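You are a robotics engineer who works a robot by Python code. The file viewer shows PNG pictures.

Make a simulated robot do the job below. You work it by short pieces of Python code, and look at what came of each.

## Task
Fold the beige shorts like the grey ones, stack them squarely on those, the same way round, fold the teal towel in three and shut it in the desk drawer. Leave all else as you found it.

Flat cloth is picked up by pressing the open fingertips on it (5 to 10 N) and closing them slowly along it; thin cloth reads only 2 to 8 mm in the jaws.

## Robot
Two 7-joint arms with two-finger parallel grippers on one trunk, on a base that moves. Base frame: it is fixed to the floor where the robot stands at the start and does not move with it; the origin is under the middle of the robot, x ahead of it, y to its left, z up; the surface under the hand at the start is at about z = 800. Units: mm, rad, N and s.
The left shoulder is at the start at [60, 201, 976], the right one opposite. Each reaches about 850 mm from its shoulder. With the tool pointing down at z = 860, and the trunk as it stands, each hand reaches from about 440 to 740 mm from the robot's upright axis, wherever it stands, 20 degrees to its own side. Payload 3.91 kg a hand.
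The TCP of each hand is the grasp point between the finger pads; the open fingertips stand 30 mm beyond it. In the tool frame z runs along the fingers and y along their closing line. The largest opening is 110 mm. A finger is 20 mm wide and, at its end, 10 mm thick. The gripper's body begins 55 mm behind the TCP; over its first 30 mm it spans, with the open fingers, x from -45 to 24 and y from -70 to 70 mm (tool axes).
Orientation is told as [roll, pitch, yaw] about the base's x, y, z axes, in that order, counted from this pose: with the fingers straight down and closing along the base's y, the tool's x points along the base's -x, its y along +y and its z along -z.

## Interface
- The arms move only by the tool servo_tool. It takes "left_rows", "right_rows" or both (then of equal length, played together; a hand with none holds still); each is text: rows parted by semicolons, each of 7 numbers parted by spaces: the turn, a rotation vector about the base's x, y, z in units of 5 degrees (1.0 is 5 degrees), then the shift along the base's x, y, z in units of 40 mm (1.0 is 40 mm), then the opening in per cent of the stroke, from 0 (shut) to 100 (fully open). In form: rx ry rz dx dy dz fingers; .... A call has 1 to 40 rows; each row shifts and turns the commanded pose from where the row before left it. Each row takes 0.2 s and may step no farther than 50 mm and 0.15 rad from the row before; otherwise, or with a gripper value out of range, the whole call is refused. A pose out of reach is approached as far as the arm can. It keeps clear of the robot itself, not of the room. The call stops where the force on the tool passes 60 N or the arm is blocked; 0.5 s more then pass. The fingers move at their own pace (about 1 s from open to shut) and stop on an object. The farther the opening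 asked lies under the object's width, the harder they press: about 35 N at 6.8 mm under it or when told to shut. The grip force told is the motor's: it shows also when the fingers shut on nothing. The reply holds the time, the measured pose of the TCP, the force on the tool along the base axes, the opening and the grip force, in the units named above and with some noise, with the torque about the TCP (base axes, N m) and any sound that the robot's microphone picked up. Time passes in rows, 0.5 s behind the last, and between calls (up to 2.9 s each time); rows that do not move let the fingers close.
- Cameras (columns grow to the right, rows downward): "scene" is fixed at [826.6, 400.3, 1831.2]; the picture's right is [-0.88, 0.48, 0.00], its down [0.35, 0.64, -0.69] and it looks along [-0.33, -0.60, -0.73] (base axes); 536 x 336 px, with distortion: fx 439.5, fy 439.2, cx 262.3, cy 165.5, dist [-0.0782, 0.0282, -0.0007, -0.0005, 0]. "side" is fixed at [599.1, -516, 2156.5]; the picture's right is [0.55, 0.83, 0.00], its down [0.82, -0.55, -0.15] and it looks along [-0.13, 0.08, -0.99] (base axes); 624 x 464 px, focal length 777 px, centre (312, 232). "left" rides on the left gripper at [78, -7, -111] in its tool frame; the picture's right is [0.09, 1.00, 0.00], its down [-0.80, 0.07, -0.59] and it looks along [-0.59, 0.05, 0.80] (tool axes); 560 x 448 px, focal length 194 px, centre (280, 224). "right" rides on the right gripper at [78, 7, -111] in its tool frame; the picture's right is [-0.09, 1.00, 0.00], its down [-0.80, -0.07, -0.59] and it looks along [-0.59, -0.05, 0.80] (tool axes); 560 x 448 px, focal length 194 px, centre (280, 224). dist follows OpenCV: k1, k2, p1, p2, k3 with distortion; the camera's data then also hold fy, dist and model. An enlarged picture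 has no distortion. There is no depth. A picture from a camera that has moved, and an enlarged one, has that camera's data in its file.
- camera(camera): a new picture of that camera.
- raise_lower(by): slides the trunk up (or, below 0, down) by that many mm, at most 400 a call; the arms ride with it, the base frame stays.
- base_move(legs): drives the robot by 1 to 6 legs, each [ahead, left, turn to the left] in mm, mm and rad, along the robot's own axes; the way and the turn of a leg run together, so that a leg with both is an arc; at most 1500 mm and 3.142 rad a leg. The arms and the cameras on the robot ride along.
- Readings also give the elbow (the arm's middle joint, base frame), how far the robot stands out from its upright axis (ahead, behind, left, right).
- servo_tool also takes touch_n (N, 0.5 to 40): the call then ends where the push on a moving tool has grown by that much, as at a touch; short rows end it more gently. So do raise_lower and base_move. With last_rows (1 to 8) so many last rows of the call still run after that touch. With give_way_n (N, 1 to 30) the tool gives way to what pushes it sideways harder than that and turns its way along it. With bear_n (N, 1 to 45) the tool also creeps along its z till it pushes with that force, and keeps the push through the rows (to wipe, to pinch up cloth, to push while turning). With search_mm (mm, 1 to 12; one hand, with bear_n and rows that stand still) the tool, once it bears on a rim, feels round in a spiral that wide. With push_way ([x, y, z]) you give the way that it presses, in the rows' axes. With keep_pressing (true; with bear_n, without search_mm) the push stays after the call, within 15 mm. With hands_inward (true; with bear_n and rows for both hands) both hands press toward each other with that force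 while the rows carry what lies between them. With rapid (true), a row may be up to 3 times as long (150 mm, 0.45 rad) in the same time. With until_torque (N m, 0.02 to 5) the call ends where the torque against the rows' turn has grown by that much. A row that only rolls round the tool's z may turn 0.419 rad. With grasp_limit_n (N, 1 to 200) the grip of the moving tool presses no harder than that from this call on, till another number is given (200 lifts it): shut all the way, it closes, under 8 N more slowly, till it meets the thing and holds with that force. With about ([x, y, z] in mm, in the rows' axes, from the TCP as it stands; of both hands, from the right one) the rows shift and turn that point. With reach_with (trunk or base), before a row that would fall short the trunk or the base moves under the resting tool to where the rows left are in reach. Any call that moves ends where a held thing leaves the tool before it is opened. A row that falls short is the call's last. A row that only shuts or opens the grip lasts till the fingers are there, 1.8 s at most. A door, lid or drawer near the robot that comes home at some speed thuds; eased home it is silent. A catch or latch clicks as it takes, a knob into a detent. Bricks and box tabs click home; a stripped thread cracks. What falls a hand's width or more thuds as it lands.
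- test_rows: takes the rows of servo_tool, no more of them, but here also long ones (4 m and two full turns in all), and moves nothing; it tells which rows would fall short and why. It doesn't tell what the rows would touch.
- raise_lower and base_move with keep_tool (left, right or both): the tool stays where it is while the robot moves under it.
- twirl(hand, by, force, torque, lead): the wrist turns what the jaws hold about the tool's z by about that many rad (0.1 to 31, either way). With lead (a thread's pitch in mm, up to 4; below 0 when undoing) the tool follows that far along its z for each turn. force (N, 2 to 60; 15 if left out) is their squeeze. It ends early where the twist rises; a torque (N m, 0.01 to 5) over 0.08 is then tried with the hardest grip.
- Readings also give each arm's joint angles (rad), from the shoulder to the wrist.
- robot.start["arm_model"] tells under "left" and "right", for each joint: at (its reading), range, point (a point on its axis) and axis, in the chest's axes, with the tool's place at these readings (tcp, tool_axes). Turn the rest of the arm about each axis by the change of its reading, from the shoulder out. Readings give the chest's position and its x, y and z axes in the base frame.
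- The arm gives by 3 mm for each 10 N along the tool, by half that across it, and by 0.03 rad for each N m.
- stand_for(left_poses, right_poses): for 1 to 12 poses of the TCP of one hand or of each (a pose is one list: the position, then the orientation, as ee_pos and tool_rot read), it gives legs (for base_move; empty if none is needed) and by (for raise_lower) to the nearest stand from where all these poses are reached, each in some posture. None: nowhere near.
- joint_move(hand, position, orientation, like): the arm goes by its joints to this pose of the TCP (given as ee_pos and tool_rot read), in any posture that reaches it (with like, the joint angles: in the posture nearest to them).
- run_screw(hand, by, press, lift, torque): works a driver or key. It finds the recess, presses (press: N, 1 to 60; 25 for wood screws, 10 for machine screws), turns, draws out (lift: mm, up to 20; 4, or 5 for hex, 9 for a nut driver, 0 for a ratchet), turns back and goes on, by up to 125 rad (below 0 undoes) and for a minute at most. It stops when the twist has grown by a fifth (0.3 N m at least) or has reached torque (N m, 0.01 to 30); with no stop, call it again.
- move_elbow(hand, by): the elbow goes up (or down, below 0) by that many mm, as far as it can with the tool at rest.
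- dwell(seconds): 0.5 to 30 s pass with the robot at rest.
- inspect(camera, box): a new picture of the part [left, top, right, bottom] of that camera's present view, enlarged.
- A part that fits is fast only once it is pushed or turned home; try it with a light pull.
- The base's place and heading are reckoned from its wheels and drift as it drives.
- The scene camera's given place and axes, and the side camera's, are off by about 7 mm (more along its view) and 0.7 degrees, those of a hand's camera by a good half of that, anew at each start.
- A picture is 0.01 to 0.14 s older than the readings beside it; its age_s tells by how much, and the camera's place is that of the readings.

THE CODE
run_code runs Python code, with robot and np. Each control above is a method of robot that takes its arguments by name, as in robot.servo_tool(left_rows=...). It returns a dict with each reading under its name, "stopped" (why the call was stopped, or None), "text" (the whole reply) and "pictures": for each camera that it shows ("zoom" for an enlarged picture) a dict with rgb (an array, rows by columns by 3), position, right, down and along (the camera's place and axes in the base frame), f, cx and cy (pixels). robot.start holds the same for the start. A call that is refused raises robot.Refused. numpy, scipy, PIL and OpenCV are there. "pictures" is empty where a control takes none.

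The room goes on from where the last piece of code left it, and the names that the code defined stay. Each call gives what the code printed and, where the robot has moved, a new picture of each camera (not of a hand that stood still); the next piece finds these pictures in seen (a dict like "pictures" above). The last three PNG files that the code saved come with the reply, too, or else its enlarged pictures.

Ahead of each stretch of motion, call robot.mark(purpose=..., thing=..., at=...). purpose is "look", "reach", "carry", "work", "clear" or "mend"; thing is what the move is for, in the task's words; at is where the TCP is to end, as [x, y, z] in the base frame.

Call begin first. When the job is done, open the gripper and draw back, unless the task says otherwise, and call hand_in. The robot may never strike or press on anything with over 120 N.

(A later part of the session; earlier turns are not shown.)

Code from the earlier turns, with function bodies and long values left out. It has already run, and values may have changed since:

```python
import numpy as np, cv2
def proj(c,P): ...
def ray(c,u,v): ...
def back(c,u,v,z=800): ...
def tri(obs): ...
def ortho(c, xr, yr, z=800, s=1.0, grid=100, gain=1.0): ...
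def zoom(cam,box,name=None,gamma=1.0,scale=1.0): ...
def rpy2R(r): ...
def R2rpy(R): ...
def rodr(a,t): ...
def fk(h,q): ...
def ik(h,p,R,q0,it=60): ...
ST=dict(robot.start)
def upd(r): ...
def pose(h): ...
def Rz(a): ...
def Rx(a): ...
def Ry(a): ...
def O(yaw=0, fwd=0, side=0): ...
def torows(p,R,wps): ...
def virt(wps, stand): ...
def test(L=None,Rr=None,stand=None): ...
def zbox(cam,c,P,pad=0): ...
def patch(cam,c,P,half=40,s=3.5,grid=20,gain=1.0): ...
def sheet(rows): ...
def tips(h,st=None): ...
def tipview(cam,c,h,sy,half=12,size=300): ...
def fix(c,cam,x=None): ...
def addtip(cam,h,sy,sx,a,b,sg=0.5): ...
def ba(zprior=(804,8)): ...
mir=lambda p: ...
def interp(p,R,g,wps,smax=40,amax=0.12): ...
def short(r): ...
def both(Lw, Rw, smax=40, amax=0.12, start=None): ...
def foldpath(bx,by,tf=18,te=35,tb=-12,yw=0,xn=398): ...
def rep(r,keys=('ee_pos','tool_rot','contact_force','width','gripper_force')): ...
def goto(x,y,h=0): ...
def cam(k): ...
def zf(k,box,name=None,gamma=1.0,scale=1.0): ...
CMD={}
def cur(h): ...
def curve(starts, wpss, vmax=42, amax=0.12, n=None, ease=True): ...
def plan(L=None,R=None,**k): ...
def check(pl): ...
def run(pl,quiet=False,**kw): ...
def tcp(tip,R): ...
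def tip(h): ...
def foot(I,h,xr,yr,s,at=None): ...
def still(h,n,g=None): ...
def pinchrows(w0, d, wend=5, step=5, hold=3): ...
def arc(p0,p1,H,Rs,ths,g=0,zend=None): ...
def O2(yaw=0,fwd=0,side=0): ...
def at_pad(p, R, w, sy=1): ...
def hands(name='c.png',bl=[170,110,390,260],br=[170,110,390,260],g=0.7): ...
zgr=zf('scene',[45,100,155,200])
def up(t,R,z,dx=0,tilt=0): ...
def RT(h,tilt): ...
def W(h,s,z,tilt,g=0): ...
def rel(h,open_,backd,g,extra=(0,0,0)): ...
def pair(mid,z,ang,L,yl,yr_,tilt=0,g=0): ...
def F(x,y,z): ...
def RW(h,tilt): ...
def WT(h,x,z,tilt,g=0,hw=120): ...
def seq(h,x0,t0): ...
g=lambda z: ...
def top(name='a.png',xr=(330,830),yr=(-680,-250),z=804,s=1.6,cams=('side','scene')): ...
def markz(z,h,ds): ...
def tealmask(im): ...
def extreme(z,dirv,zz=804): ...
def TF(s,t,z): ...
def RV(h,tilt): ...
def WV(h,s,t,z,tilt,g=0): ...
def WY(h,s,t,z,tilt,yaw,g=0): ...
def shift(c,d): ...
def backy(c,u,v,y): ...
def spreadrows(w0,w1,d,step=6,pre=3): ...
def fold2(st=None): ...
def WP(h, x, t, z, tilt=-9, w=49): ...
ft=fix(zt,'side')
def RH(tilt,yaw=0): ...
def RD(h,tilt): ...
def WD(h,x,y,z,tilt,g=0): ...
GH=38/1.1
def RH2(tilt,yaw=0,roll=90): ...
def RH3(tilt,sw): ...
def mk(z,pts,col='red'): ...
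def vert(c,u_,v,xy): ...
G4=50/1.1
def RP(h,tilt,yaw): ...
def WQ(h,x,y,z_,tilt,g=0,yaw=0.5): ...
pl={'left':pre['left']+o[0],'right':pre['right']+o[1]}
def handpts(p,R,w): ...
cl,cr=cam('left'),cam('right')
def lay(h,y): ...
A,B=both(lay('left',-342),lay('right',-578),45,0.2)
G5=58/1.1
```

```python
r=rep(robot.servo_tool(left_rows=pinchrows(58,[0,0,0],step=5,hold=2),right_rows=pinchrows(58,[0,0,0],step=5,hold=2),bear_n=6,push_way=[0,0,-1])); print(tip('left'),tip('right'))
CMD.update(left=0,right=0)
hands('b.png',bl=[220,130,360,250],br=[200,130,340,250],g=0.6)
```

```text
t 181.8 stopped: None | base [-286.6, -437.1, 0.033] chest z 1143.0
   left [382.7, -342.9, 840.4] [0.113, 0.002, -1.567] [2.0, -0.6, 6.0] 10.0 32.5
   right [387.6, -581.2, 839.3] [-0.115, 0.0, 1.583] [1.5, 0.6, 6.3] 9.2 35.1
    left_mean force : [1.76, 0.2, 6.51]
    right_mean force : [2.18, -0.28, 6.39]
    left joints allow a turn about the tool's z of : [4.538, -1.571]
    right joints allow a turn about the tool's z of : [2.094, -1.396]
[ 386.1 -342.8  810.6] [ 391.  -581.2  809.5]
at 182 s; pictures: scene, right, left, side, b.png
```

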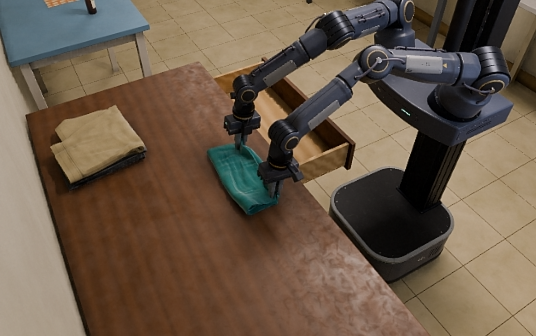

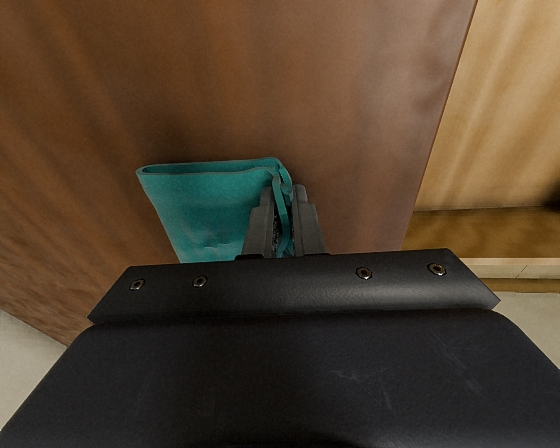

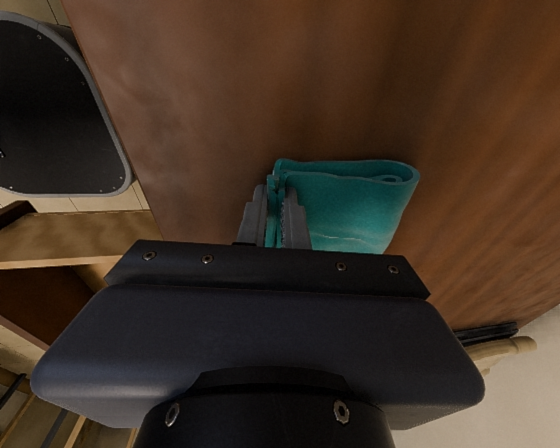

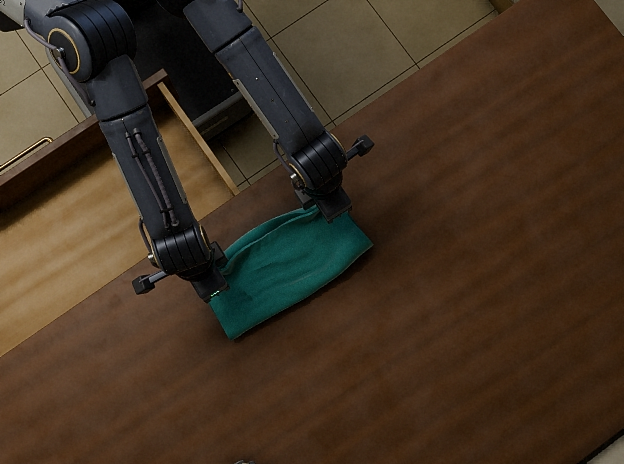

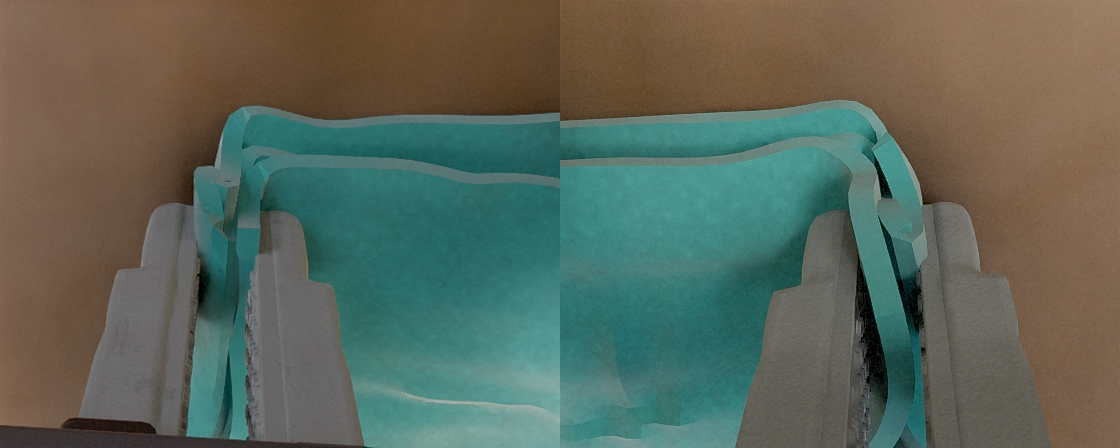

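```python
DAr=2.8; SEP=238.5
def WZ(h,x,ym,z_,tilt,g=0,yaw=DAr):
    v=Rz(yaw)@[0,SEP/2*(1 if h=='left' else -1),0]; return WQ(h,x+v[0],ym+v[1],z_,tilt,g,yaw)
YM=-680
robot.mark(purpose='carry',thing='teal towel',at=[135,-680,703])
seqs=[[WZ(h,388,-463,880,7,yaw=1.2),WZ(h,365,-490,950,8,yaw=1.5),WZ(h,275,-620,950,8,yaw=2.5),WZ(h,250,YM,890,10)] for h in('left','right')]
pa=plan(*seqs,vmax=30)
o=curve([pa[h][-1] for h in('left','right')],[[WZ(h,255,YM,800,12),WZ(h,190,YM,725,8),WZ(h,138,YM,674,3)] for h in('left','right')],vmax=25)
if check({'left':pa['left']+o[0],'right':pa['right']+o[1]}): run(pa)
a=zf('scene',[195,20,380,215],'b.png',0.7,2)
```

```text
29 rows: every row is in reach
t 186.2 stopped: None | base [-286.6, -437.1, 0.033] chest z 1142.2
   left [237.7, -560.6, 915.6] [0.164, 0.002, -1.522] [0.3, 0.4, -0.3] 9.9 31.5
   right [249.7, -800.1, 916.2] [-0.162, 0.003, 1.621] [0.9, -0.6, -0.5] 8.7 34.0
    left joints allow a turn about the tool's z of : [5.061, -1.222]
    right joints allow a turn about the tool's z of : [0.698, -1.745]
at 187 s; pictures: scene, right, left, side, b.png
```

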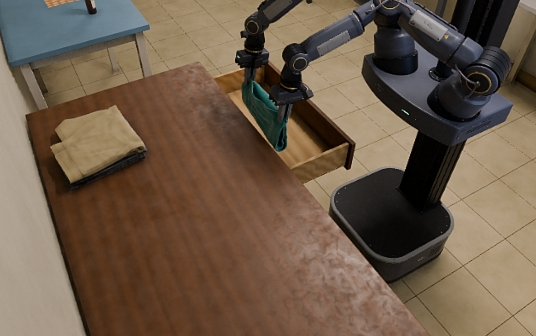

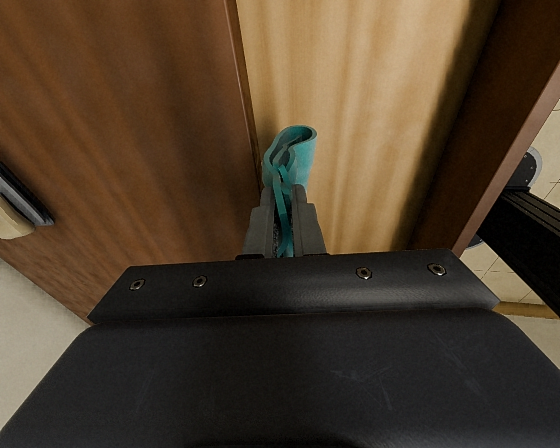

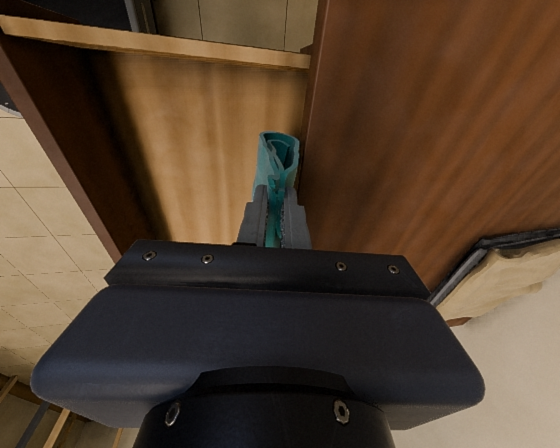

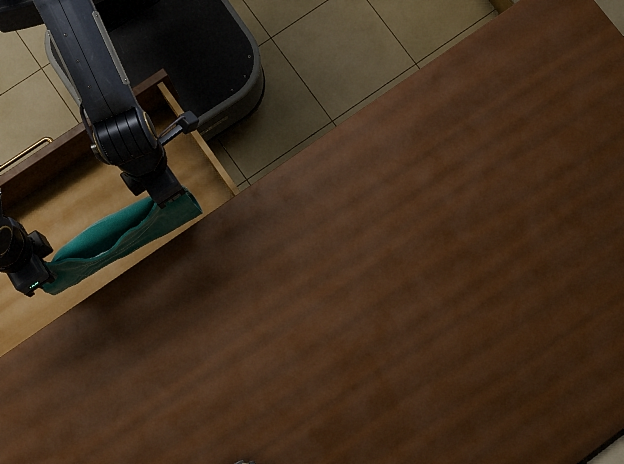

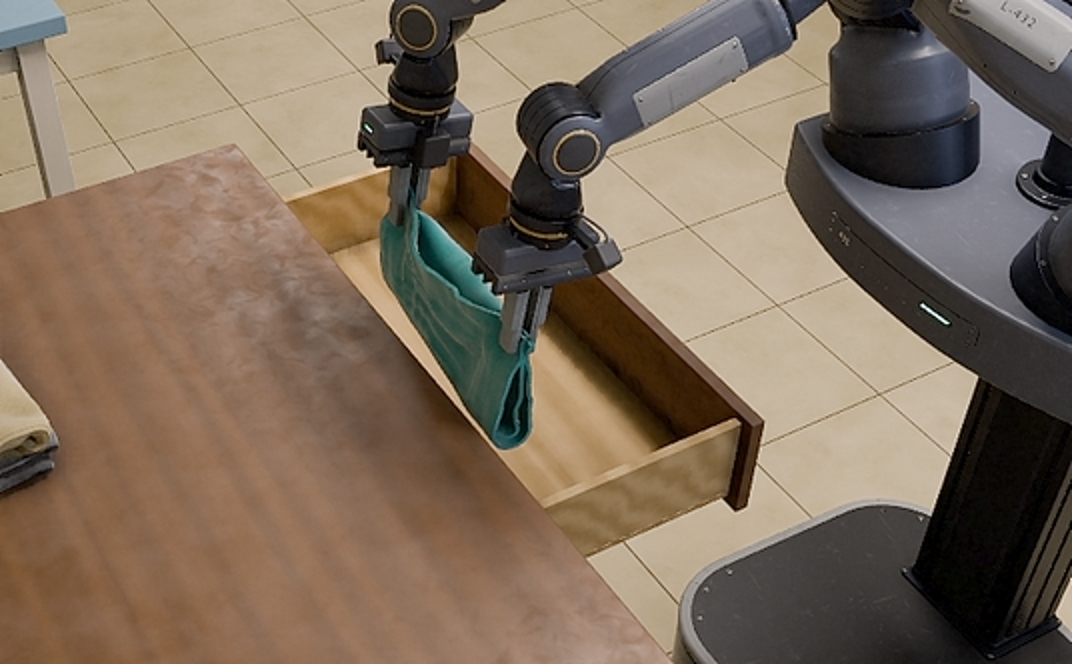

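```python
cl,cr=cam('left'),cam('right')
print('desk edge L',back(cl,318,20,800),back(cl,303,170,800),'R',back(cr,236,10,800),back(cr,255,120,800))
print('side wall top L',back(cl,20,35,759),back(cl,305,68,759))
print('front top inner L',back(cl,22,70,770),back(cl,115,245,770),'R',back(cr,545,55,770),back(cr,452,248,770))
print('floor/front L',back(cl,100,60,659),back(cl,160,235,659),'R',back(cr,480,15,659),back(cr,405,240,659))
print('towel bottom',tri([(cl,279,134),(a,513/2,447/2)]))
```

```text
desk edge L [ 277.3 -437.4  800. ] [ 292.1 -567.5  800. ] R [ 304. -917.  800.] [ 297.6 -839.4  800. ]
side wall top L [  27.6 -481.6  759. ] [ 283.9 -467.3  759. ]
front top inner L [  24.1 -506.3  770. ] [  30.  -717.5  770. ] R [  52.8 -879.6  770. ] [  26.9 -663.6  770. ]
floor/front L [  35.1 -492.4  659. ] [  45.6 -790.7  659. ] R [  58.7 -922.5  659. ] [  29.5 -581.8  659. ]
towel bottom (array([ 260.5, -533.6,  776. ]), [array([-0.2, -0.4]), array([-0.2, -0.1])])
at 187 s; pictures: none, as the robot has not moved
```

```python
pl=plan(*[[WZ(h,260,YM,800,12),WZ(h,252,YM,772,12),WZ(h,196,YM,718,9),WZ(h,143,YM,674,3)] for h in('left','right')],vmax=20)
if check(pl): run(pl)
a=zf('scene',[205,55,360,190],'b.png',0.7,2); hands(bl=[180,110,400,250],br=[160,110,380,250])
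```

```text
15 rows: every row is in reach
t 190.6 stopped: None | base [-286.5, -437.1, 0.033] chest z 1143.1
   left [136.0, -561.6, 704.4] [0.059, 0.003, -1.522] [0.8, 0.2, 0.8] 9.9 31.5
   right [148.0, -798.9, 704.6] [-0.054, 0.0, 1.618] [0.9, 0.2, 0.5] 8.4 33.1
    left joints allow a turn about the tool's z of : [5.061, -1.047]
    right joints allow a turn about the tool's z of : [2.443, -1.92]
at 191 s; pictures: scene, right, left, side, b.png, c.png
```

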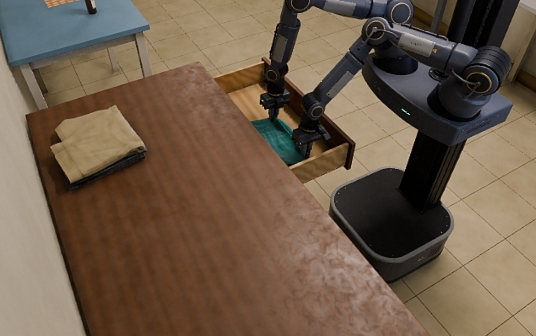

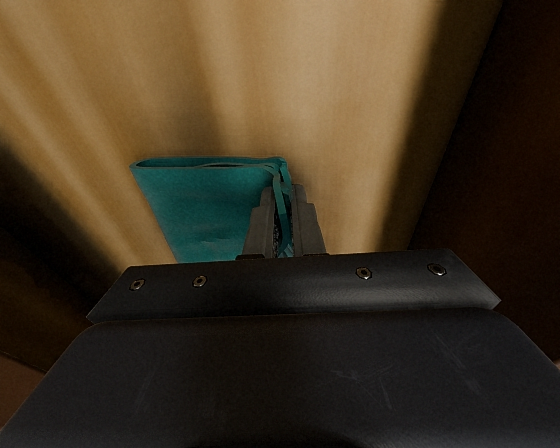

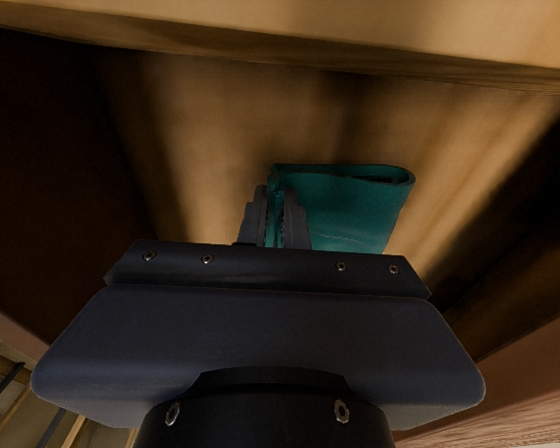

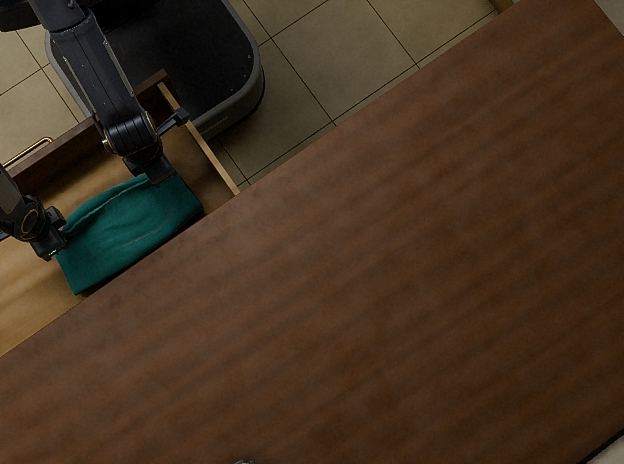

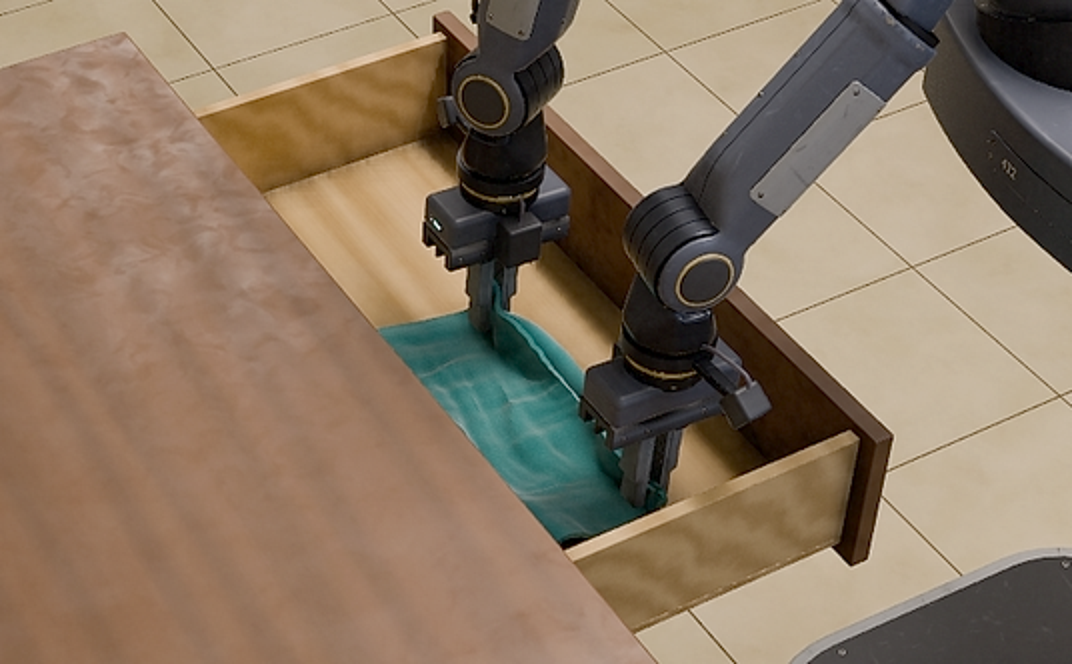

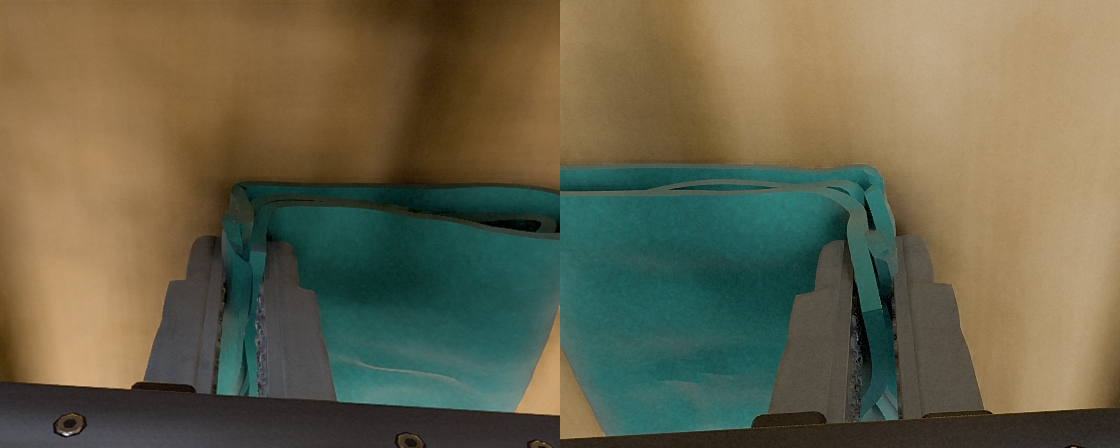

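```python
robot.mark(purpose='clear',thing='teal towel',at=[135,-680,860])
def WF(h,xf,zf_,tilt,w):
    # far pad's tip edge at xf (for the pair's middle), height zf_
    R_=RP(h,tilt,DAr); yv=R_[:,1]*np.sign(R_[0,1]); v=Rz(DAr)@[0,SEP/2*(1 if h=='left' else -1),0]
    return (tcp(np.array([xf,YM,zf_])+v-yv*w/2,R_),R_,w/1.1)
pl={h:[WF(h,148.5,674.5,1,20),WF(h,149,675,-2,34),WF(h,149,676,-5,48),WF(h,148,678,-8,60),WF(h,147,680,-10,68)] for h in('left','right')}
if check(pl): run(pl)
a=zf('scene',[205,55,360,190],'b.png',0.7,2); hands(bl=[180,110,400,250],br=[160,110,380,250],g=0.55)
```

```text
5 rows: every row is in reach
t 192.5 stopped: None | base [-286.6, -437.1, 0.033] chest z 1143.0
   left [112.6, -561.8, 715.2] [-0.176, 0.0, -1.522] [0.3, 0.6, -0.2] 68.0 0.1
   right [124.1, -800.7, 715.4] [0.173, 0.0, 1.614] [-0.1, 0.4, -0.6] 68.1 0.0
    left joints allow a turn about the tool's z of : [5.061, -1.222]
    right joints allow a turn about the tool's z of : [1.396, -1.745]
at 192 s; pictures: scene, right, left, side, b.png, c.png
```

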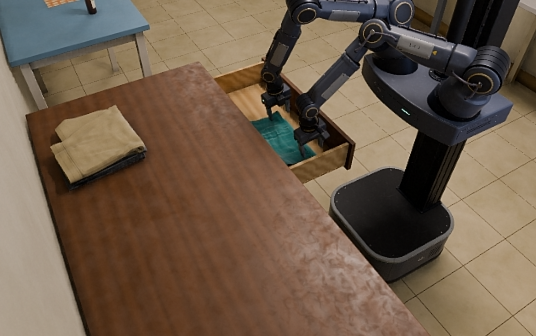

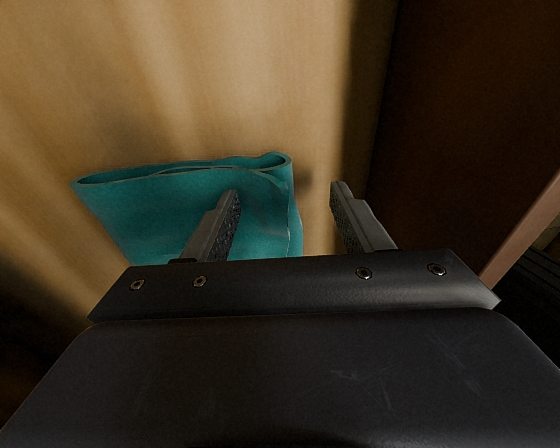

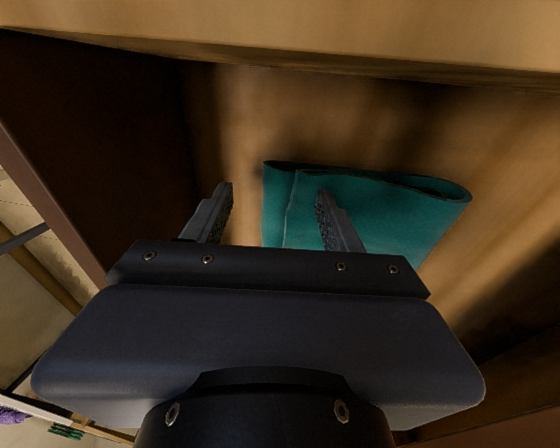

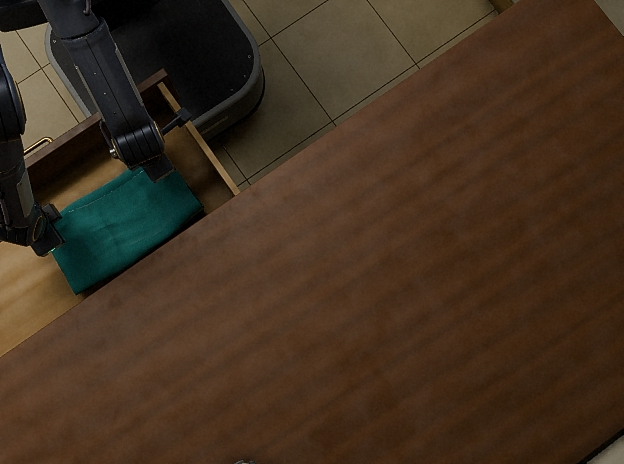

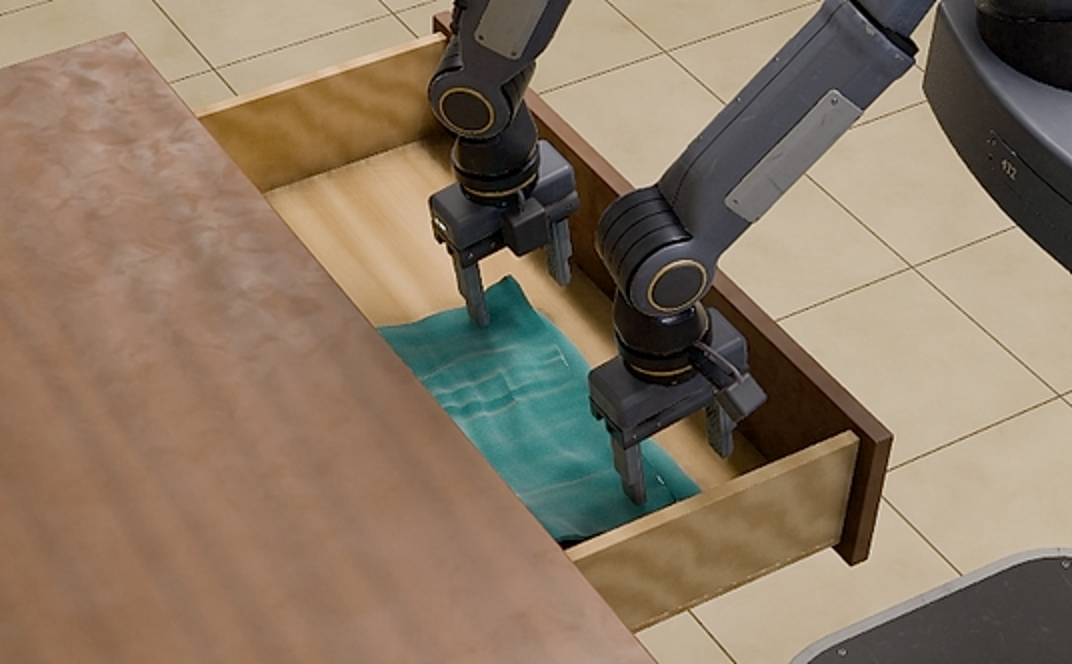

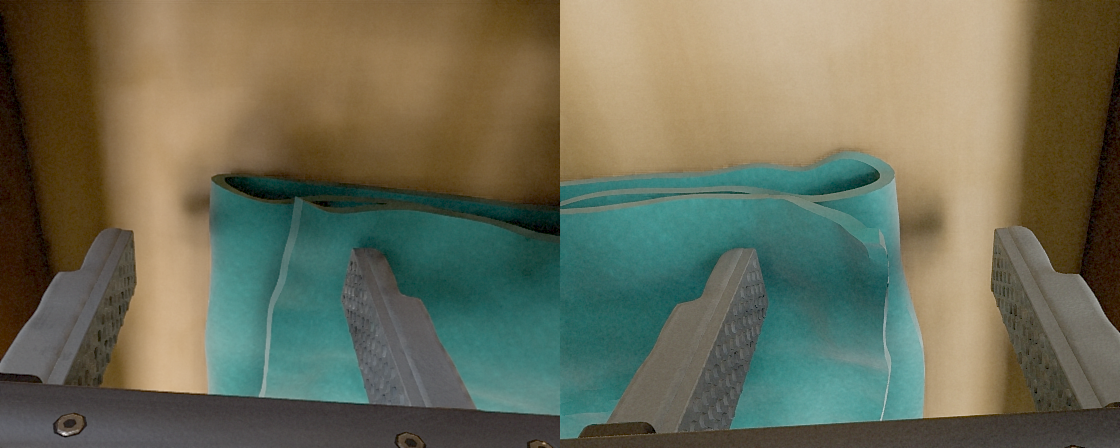

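```python
HO=np.array([-24,-781.5,703.5]); ud3=Rz(3.1)@[1,0,0]
l0=cur('left'); r0=cur('right'); print(ST['right_joint angles'])
def shutplan(tilt,sw):
    R_=Rz(1.2)@RH3(tilt,sw); z=R_[:,2]
    Rw=[(r0[0]+[0,0,70],r0[1],55),(np.array([70,-795,850.]),RP('right',8,3),42),(np.array([-35,-795,835.]),Rz(1.2)@RH3(tilt*0.65,sw*0.7),GH),(HO-z*62+[0,0,12],R_,GH),(HO-z*40,R_,GH),(HO-z*14,R_,30/1.1)]
    Lw=[(l0[0]+[0,0,70],l0[1],l0[2]),(l0[0]+[0,20,160],RP('left',-4,3),70),(l0[0]+[-5,70,215],RP('left',0,3),80),(l0[0]+[-10,110,235],RP('left',0,3),90),(l0[0]+[-10,118,238],RP('left',0,3),95),(l0[0]+[-10,120,238],RP('left',0,3),100)]
    return plan(Lw,Rw,vmax=36,amax=0.13),R_
for tilt,sw in((63,14),(55,14),(50,10),(55,22),(45,8)):
    pl,R_=shutplan(tilt,sw); z=R_[:,2]
    rest=interp(pl['right'][-1][0],R_,0,[(HO-z*14+ud3*290,R_,0),(HO-z*75+ud3*290,R_,40)],45)
    print(tilt,sw,len(pl['right']),short(test(pl['left']+[pl['left'][-1]]*len(rest),pl['right']+rest))[:260])
```

```text
[0.129, 1.318, -0.665, 1.534, 0.574, 0.476, -2.417]
63 14 16 every row is in reach
55 14 15 right hand would fall short: row 12 (row 12: joint 1 at its end (1 is at the shoulder); short by 39.0 mm and 0.122 rad; another posture of the arm reaches the last pose
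50 10 14 every row is in reach
55 22 16 right hand would fall short: row 12, 13 (row 12: joint 1, 7 at its end (1 is at the shoulder); short by 5.0 mm and 0.017 rad; another posture of the arm reaches the last pose
45 8 14 every row is in reach
at 192 s; pictures: scene, side
```

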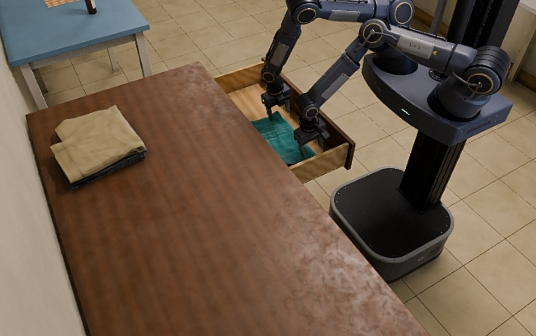

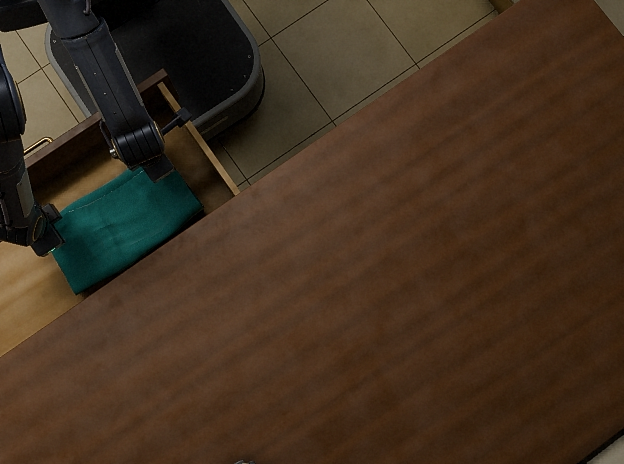

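```python
pl,RS=shutplan(63,14); zs_=RS[:,2]
dm=[]
for (p_,R_,g_) in pl['right']:
    Pn=handpts(p_,R_,g_*1.1); fx=9-(Pn[:,1]+780)*0.05
    dm.append((round(np.hypot(np.maximum(np.maximum(fx-Pn[:,0],Pn[:,0]-fx-24),0),np.maximum(Pn[:,2]-771,0)).min()),round(np.hypot(Pn[:,0]-(fx-33),Pn[:,2]-703.5).min()-5.5)))
print(dm)
if min(d[0] for d in dm[:-3])>=12:
    robot.mark(purpose='reach',thing='desk drawer',at=list(map(float,HO-zs_*14)))
    pa={h:v[:-2] for h,v in pl.items()}; pb={h:v[-2:] for h,v in pl.items()}
    run(pa); print(ST['right_joint angles'],pa['right'][-1][0])
    a=zf('side',[20,130,240,320],'a.png',0.7,1.5)
```

```text
[(39, 94), (43, 99), (45, 114), (43, 123), (45, 127), (43, 119), (39, 108), (36, 99), (39, 91), (45, 86), (50, 77), (41, 54), (43, 36), (37, 20), (16, 10), (6, 10)]
t 197.0 stopped: None | base [-286.5, -437.1, 0.033] chest z 1143.2
   left [102.1, -446.4, 952.8] [-0.003, -0.005, -1.515] [-0.3, 0.6, 0.1] 102.0 0.0
   right [-67.9, -796.2, 729.1] [-1.112, -0.106, 1.847] [1.7, -2.0, -0.7] 39.1 0.0
    left joints allow a turn about the tool's z of : [4.887, -1.745]
    right joints allow a turn about the tool's z of : [4.887, -1.571]
[1.819, 1.333, 0.161, 1.855, -1.885, -0.883, -1.836] [ -68.1 -796.2  729.2]
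at 197 s; pictures: scene, right, left, side, a.png
```

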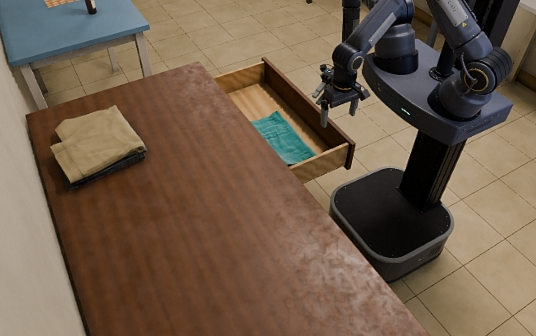

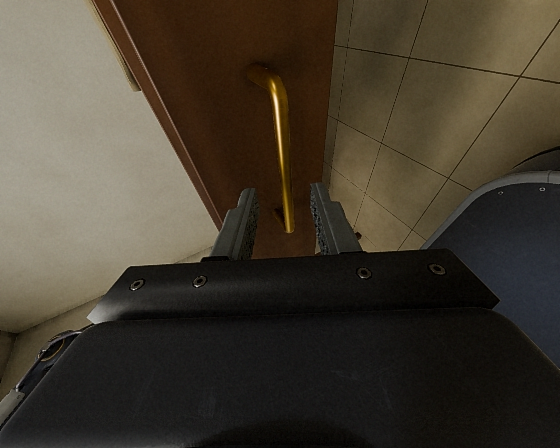

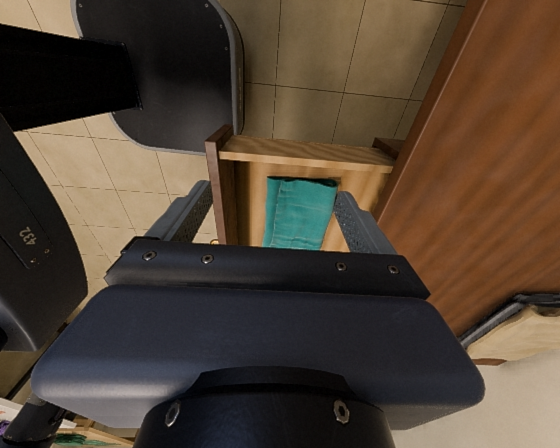

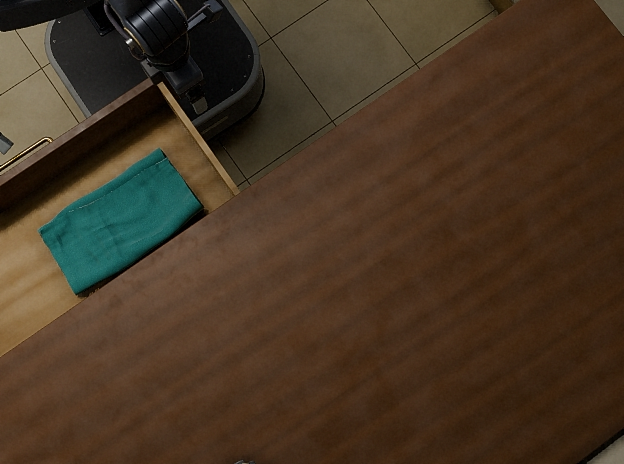

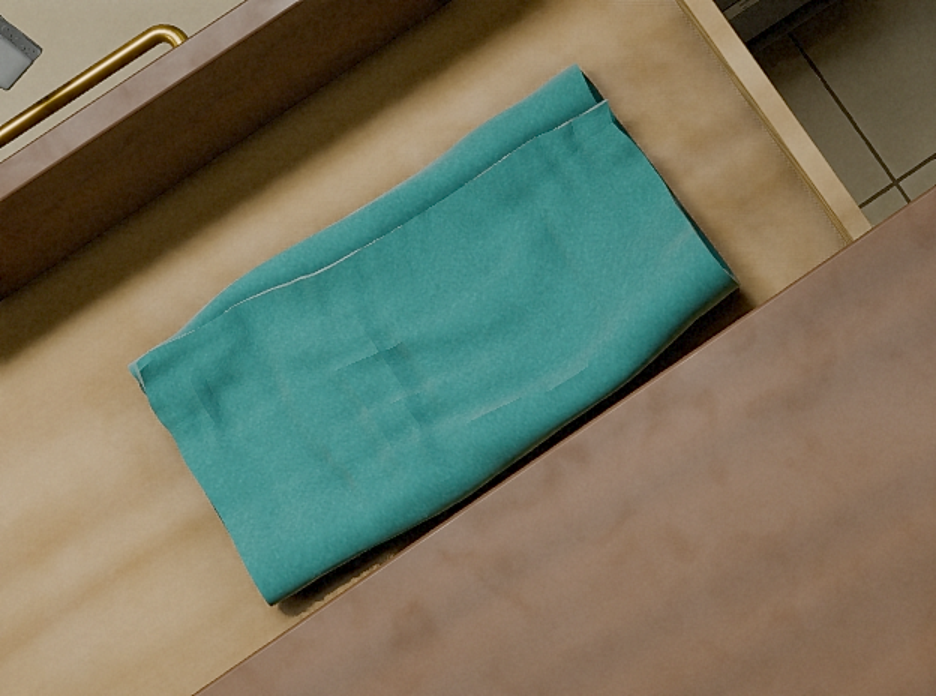

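```python
Pc=[back(a,u_/1.5,v/1.5,670) for u_,v in((577,66),(738,284),(272,605),(129,365))]
print('sides',[round(np.linalg.norm(Pc[i]-Pc[(i+1)%4])) for i in range(4)])
pl=plan(R=[(HO-zs_*15,RS,30/1.1)],n=3); pl['right']+=[(HO-zs_*15,RS,0)]
run(pl)
robot.mark(purpose='work',thing='desk drawer',at=list(map(float,HO-zs_*15+ud3*291)))
p,R,_=cur('right')
pl=plan(R=[(p+ud3*272,R,0)],vmax=22)
if check(pl): r=run(pl,give_way_n=8)
```

```text
sides [149, 295, 151, 284]
t 198.5 stopped: None | base [-286.6, -437.1, 0.033] chest z 1143.2
   left [102.0, -446.5, 952.6] [-0.003, -0.004, -1.515] [-0.2, 0.6, 0.0] 102.0 0.0
   right [-36.2, -785.8, 710.6] [-1.113, -0.106, 1.838] [2.9, -1.6, 1.9] 9.8 35.2
    right joints allow a turn about the tool's z of : [4.887, -1.745]
15 rows: every row is in reach
t 201.9 stopped: None | base [-286.6, -437.1, 0.033] chest z 1143.1
   left [101.7, -446.5, 952.7] [-0.003, -0.004, -1.515] [-0.1, 0.5, 0.0] 102.0 0.1
   right [230.3, -771.1, 710.8] [-1.108, -0.106, 1.841] [-8.6, -0.5, 4.5] 9.8 34.7
    right joints allow a turn about the tool's z of : [4.887, -2.269]
at 202 s; pictures: scene, right, side
```

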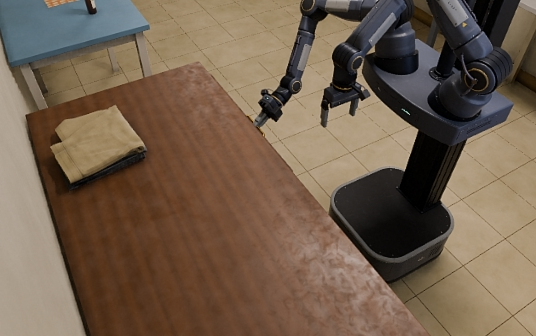

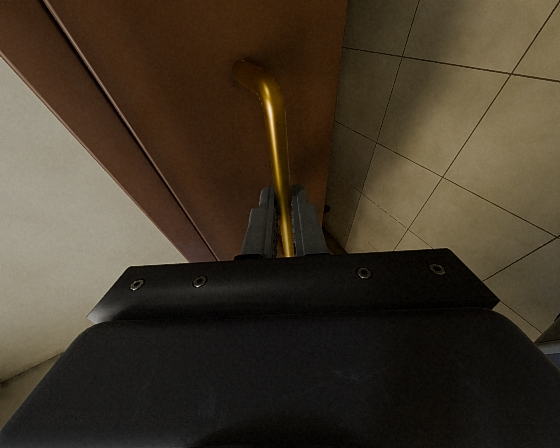

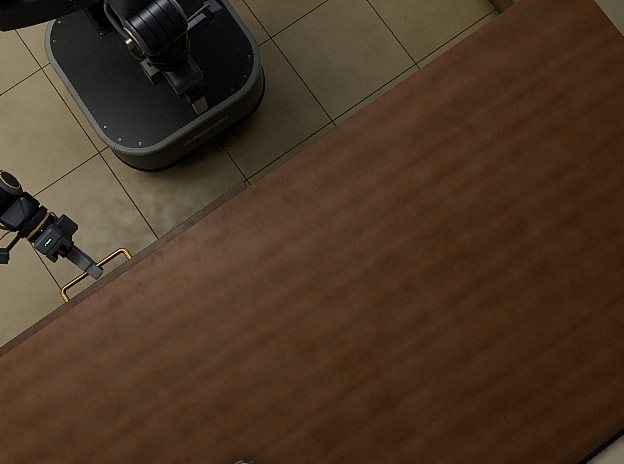

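```python
p,R,_=cur('right')
r=run({'right':[(p+ud3*k,R,0) for k in(5,10,15,19,23,26,29,32)]},touch_n=14)
b=zf('side',[50,245,150,320])
sheet([[g(b),g(zf('side',[0,240,260,464])),g(ft)]]).save('a.png')
```

```text
t 204.2 stopped: stopped in row 8 (right hand): the force on the tool changed by as much as was asked; the commanded pose now lies on the row's line, as far along as the tool got | base [-286.3, -437.1, 0.033] chest z 1143.1
   left [102.4, -446.4, 952.6] [-0.003, -0.004, -1.515] [0.3, 0.3, 0.2] 102.0 0.0
   right [253.8, -769.9, 710.8] [-1.105, -0.108, 1.843] [-3.1, -2.3, 2.9] 9.8 35.1
    right joints allow a turn about the tool's z of : [4.712, -2.269]
    heard : thud
    stopped in row 8 (right hand) : the force on the tool changed by as much as was asked; the commanded pose now lies on the row's line, as far along as the tool got
at 204 s; pictures: scene, right, side, a.png
```

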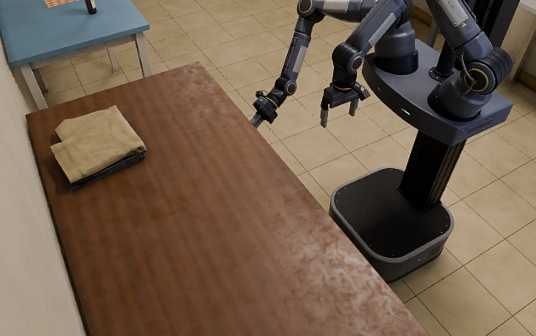

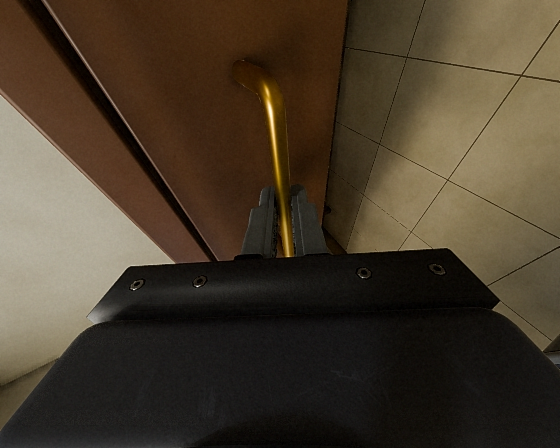

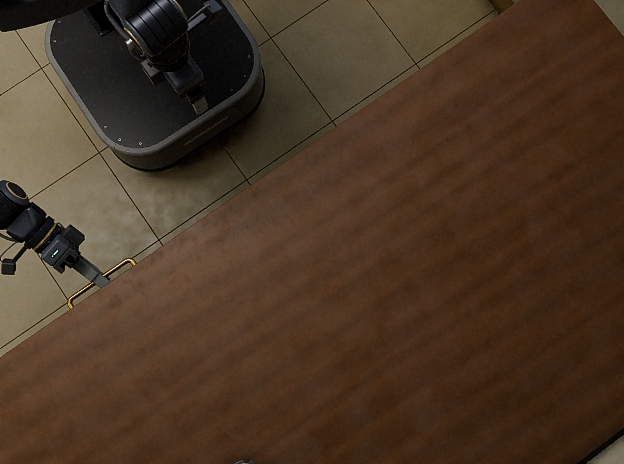

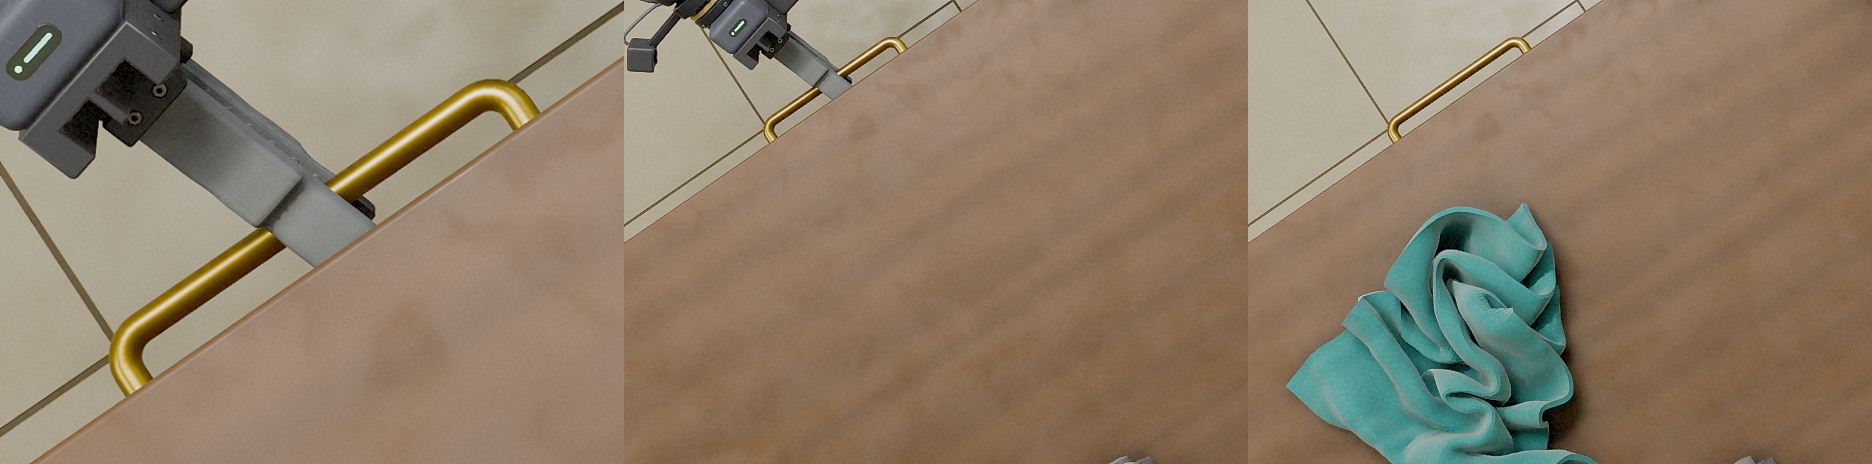

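```python
p,R,_=cur('right'); z=R[:,2]
robot.mark(purpose='clear',thing='desk drawer',at=list(map(float,p-z*130+[0,0,20])))
pre=[(p,R,20),(p,R,30)]
o=curve([pre[-1]],[[(p-z*35,R,36),(p-z*80+[0,0,5],R,75),(p-z*130+[0,0,20],R,100)]],vmax=30)[0]
pl={'right':pre+o+[o[-1]]}
if check(pl): run(pl)
zb=zf('scene',[40,95,160,200],'b.png',0.7,2)
xr,yr=(650,1010),(-1020,-630)
sheet([[ortho(zb,xr,yr,z=838,s=1.6,grid=50,gain=1.3),ortho(zgr,xr,yr,z=825,s=1.6,grid=50,gain=1.4)]]).save('a.png')
n_=zf('side',[0,240,260,464])
def brass(z):
    im=z['rgb'].astype(float); m=(im[...,0]>im[...,2]*2.6)&(im[...,1]>im[...,0]*0.62)&(im[...,0]>70); m[160:]=0; m[:,320:]=0; v,u_=np.nonzero(m); return u_.mean().round(1),v.mean().round(1),len(v)
print('handle now/start',brass(n_),brass(ft))
```

```text
10 rows: every row is in reach
t 207.4 stopped: None | base [-286.6, -437.1, 0.033] chest z 1142.7
   left [102.3, -446.6, 952.5] [-0.003, -0.004, -1.515] [0.4, 0.3, 0.2] 102.0 0.0
   right [143.7, -807.8, 787.2] [-1.108, -0.108, 1.834] [2.0, -1.9, -0.7] 109.6 0.0
    right joints allow a turn about the tool's z of : [4.712, -1.222]
handle now/start (np.float64(207.4), np.float64(85.4), 592) (np.float64(202.1), np.float64(87.3), 582)
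at 207 s; pictures: scene, right, side, b.png, a.png
```

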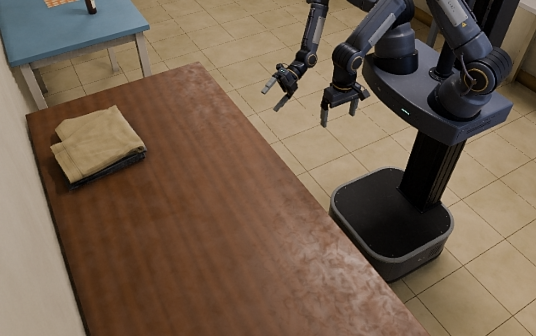

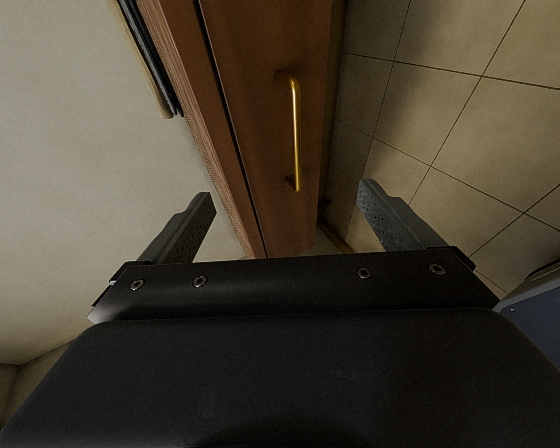

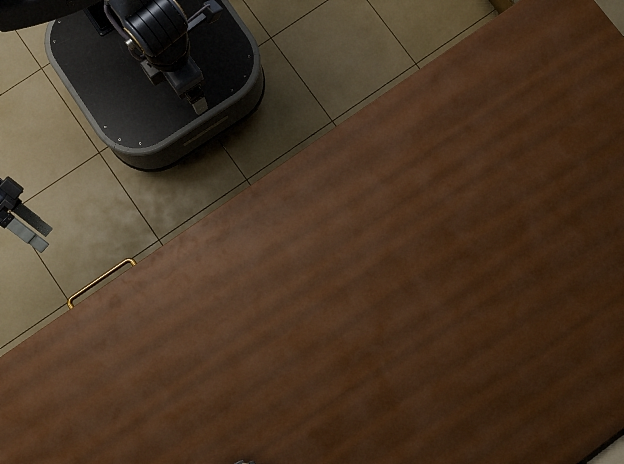

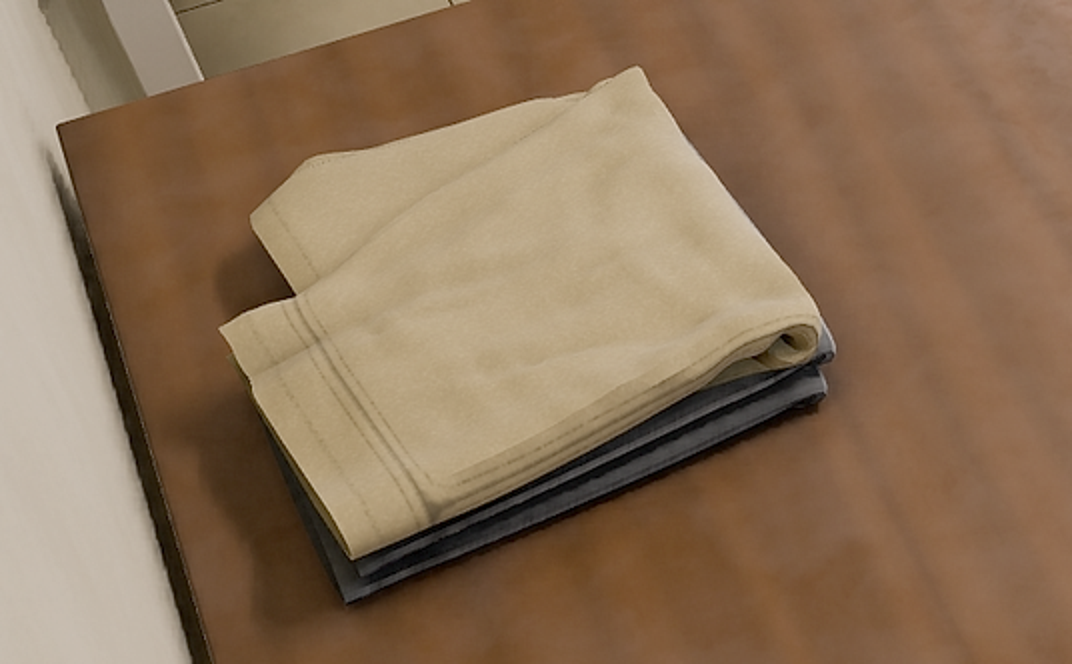

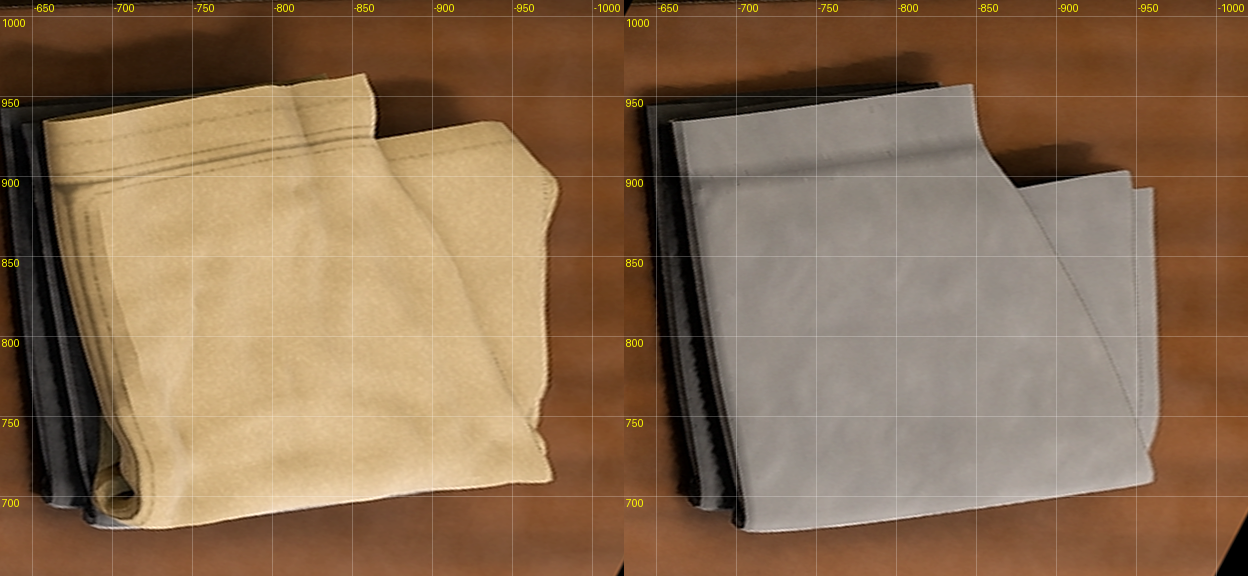

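Request:
hand_in()

```text
Handed in.
```

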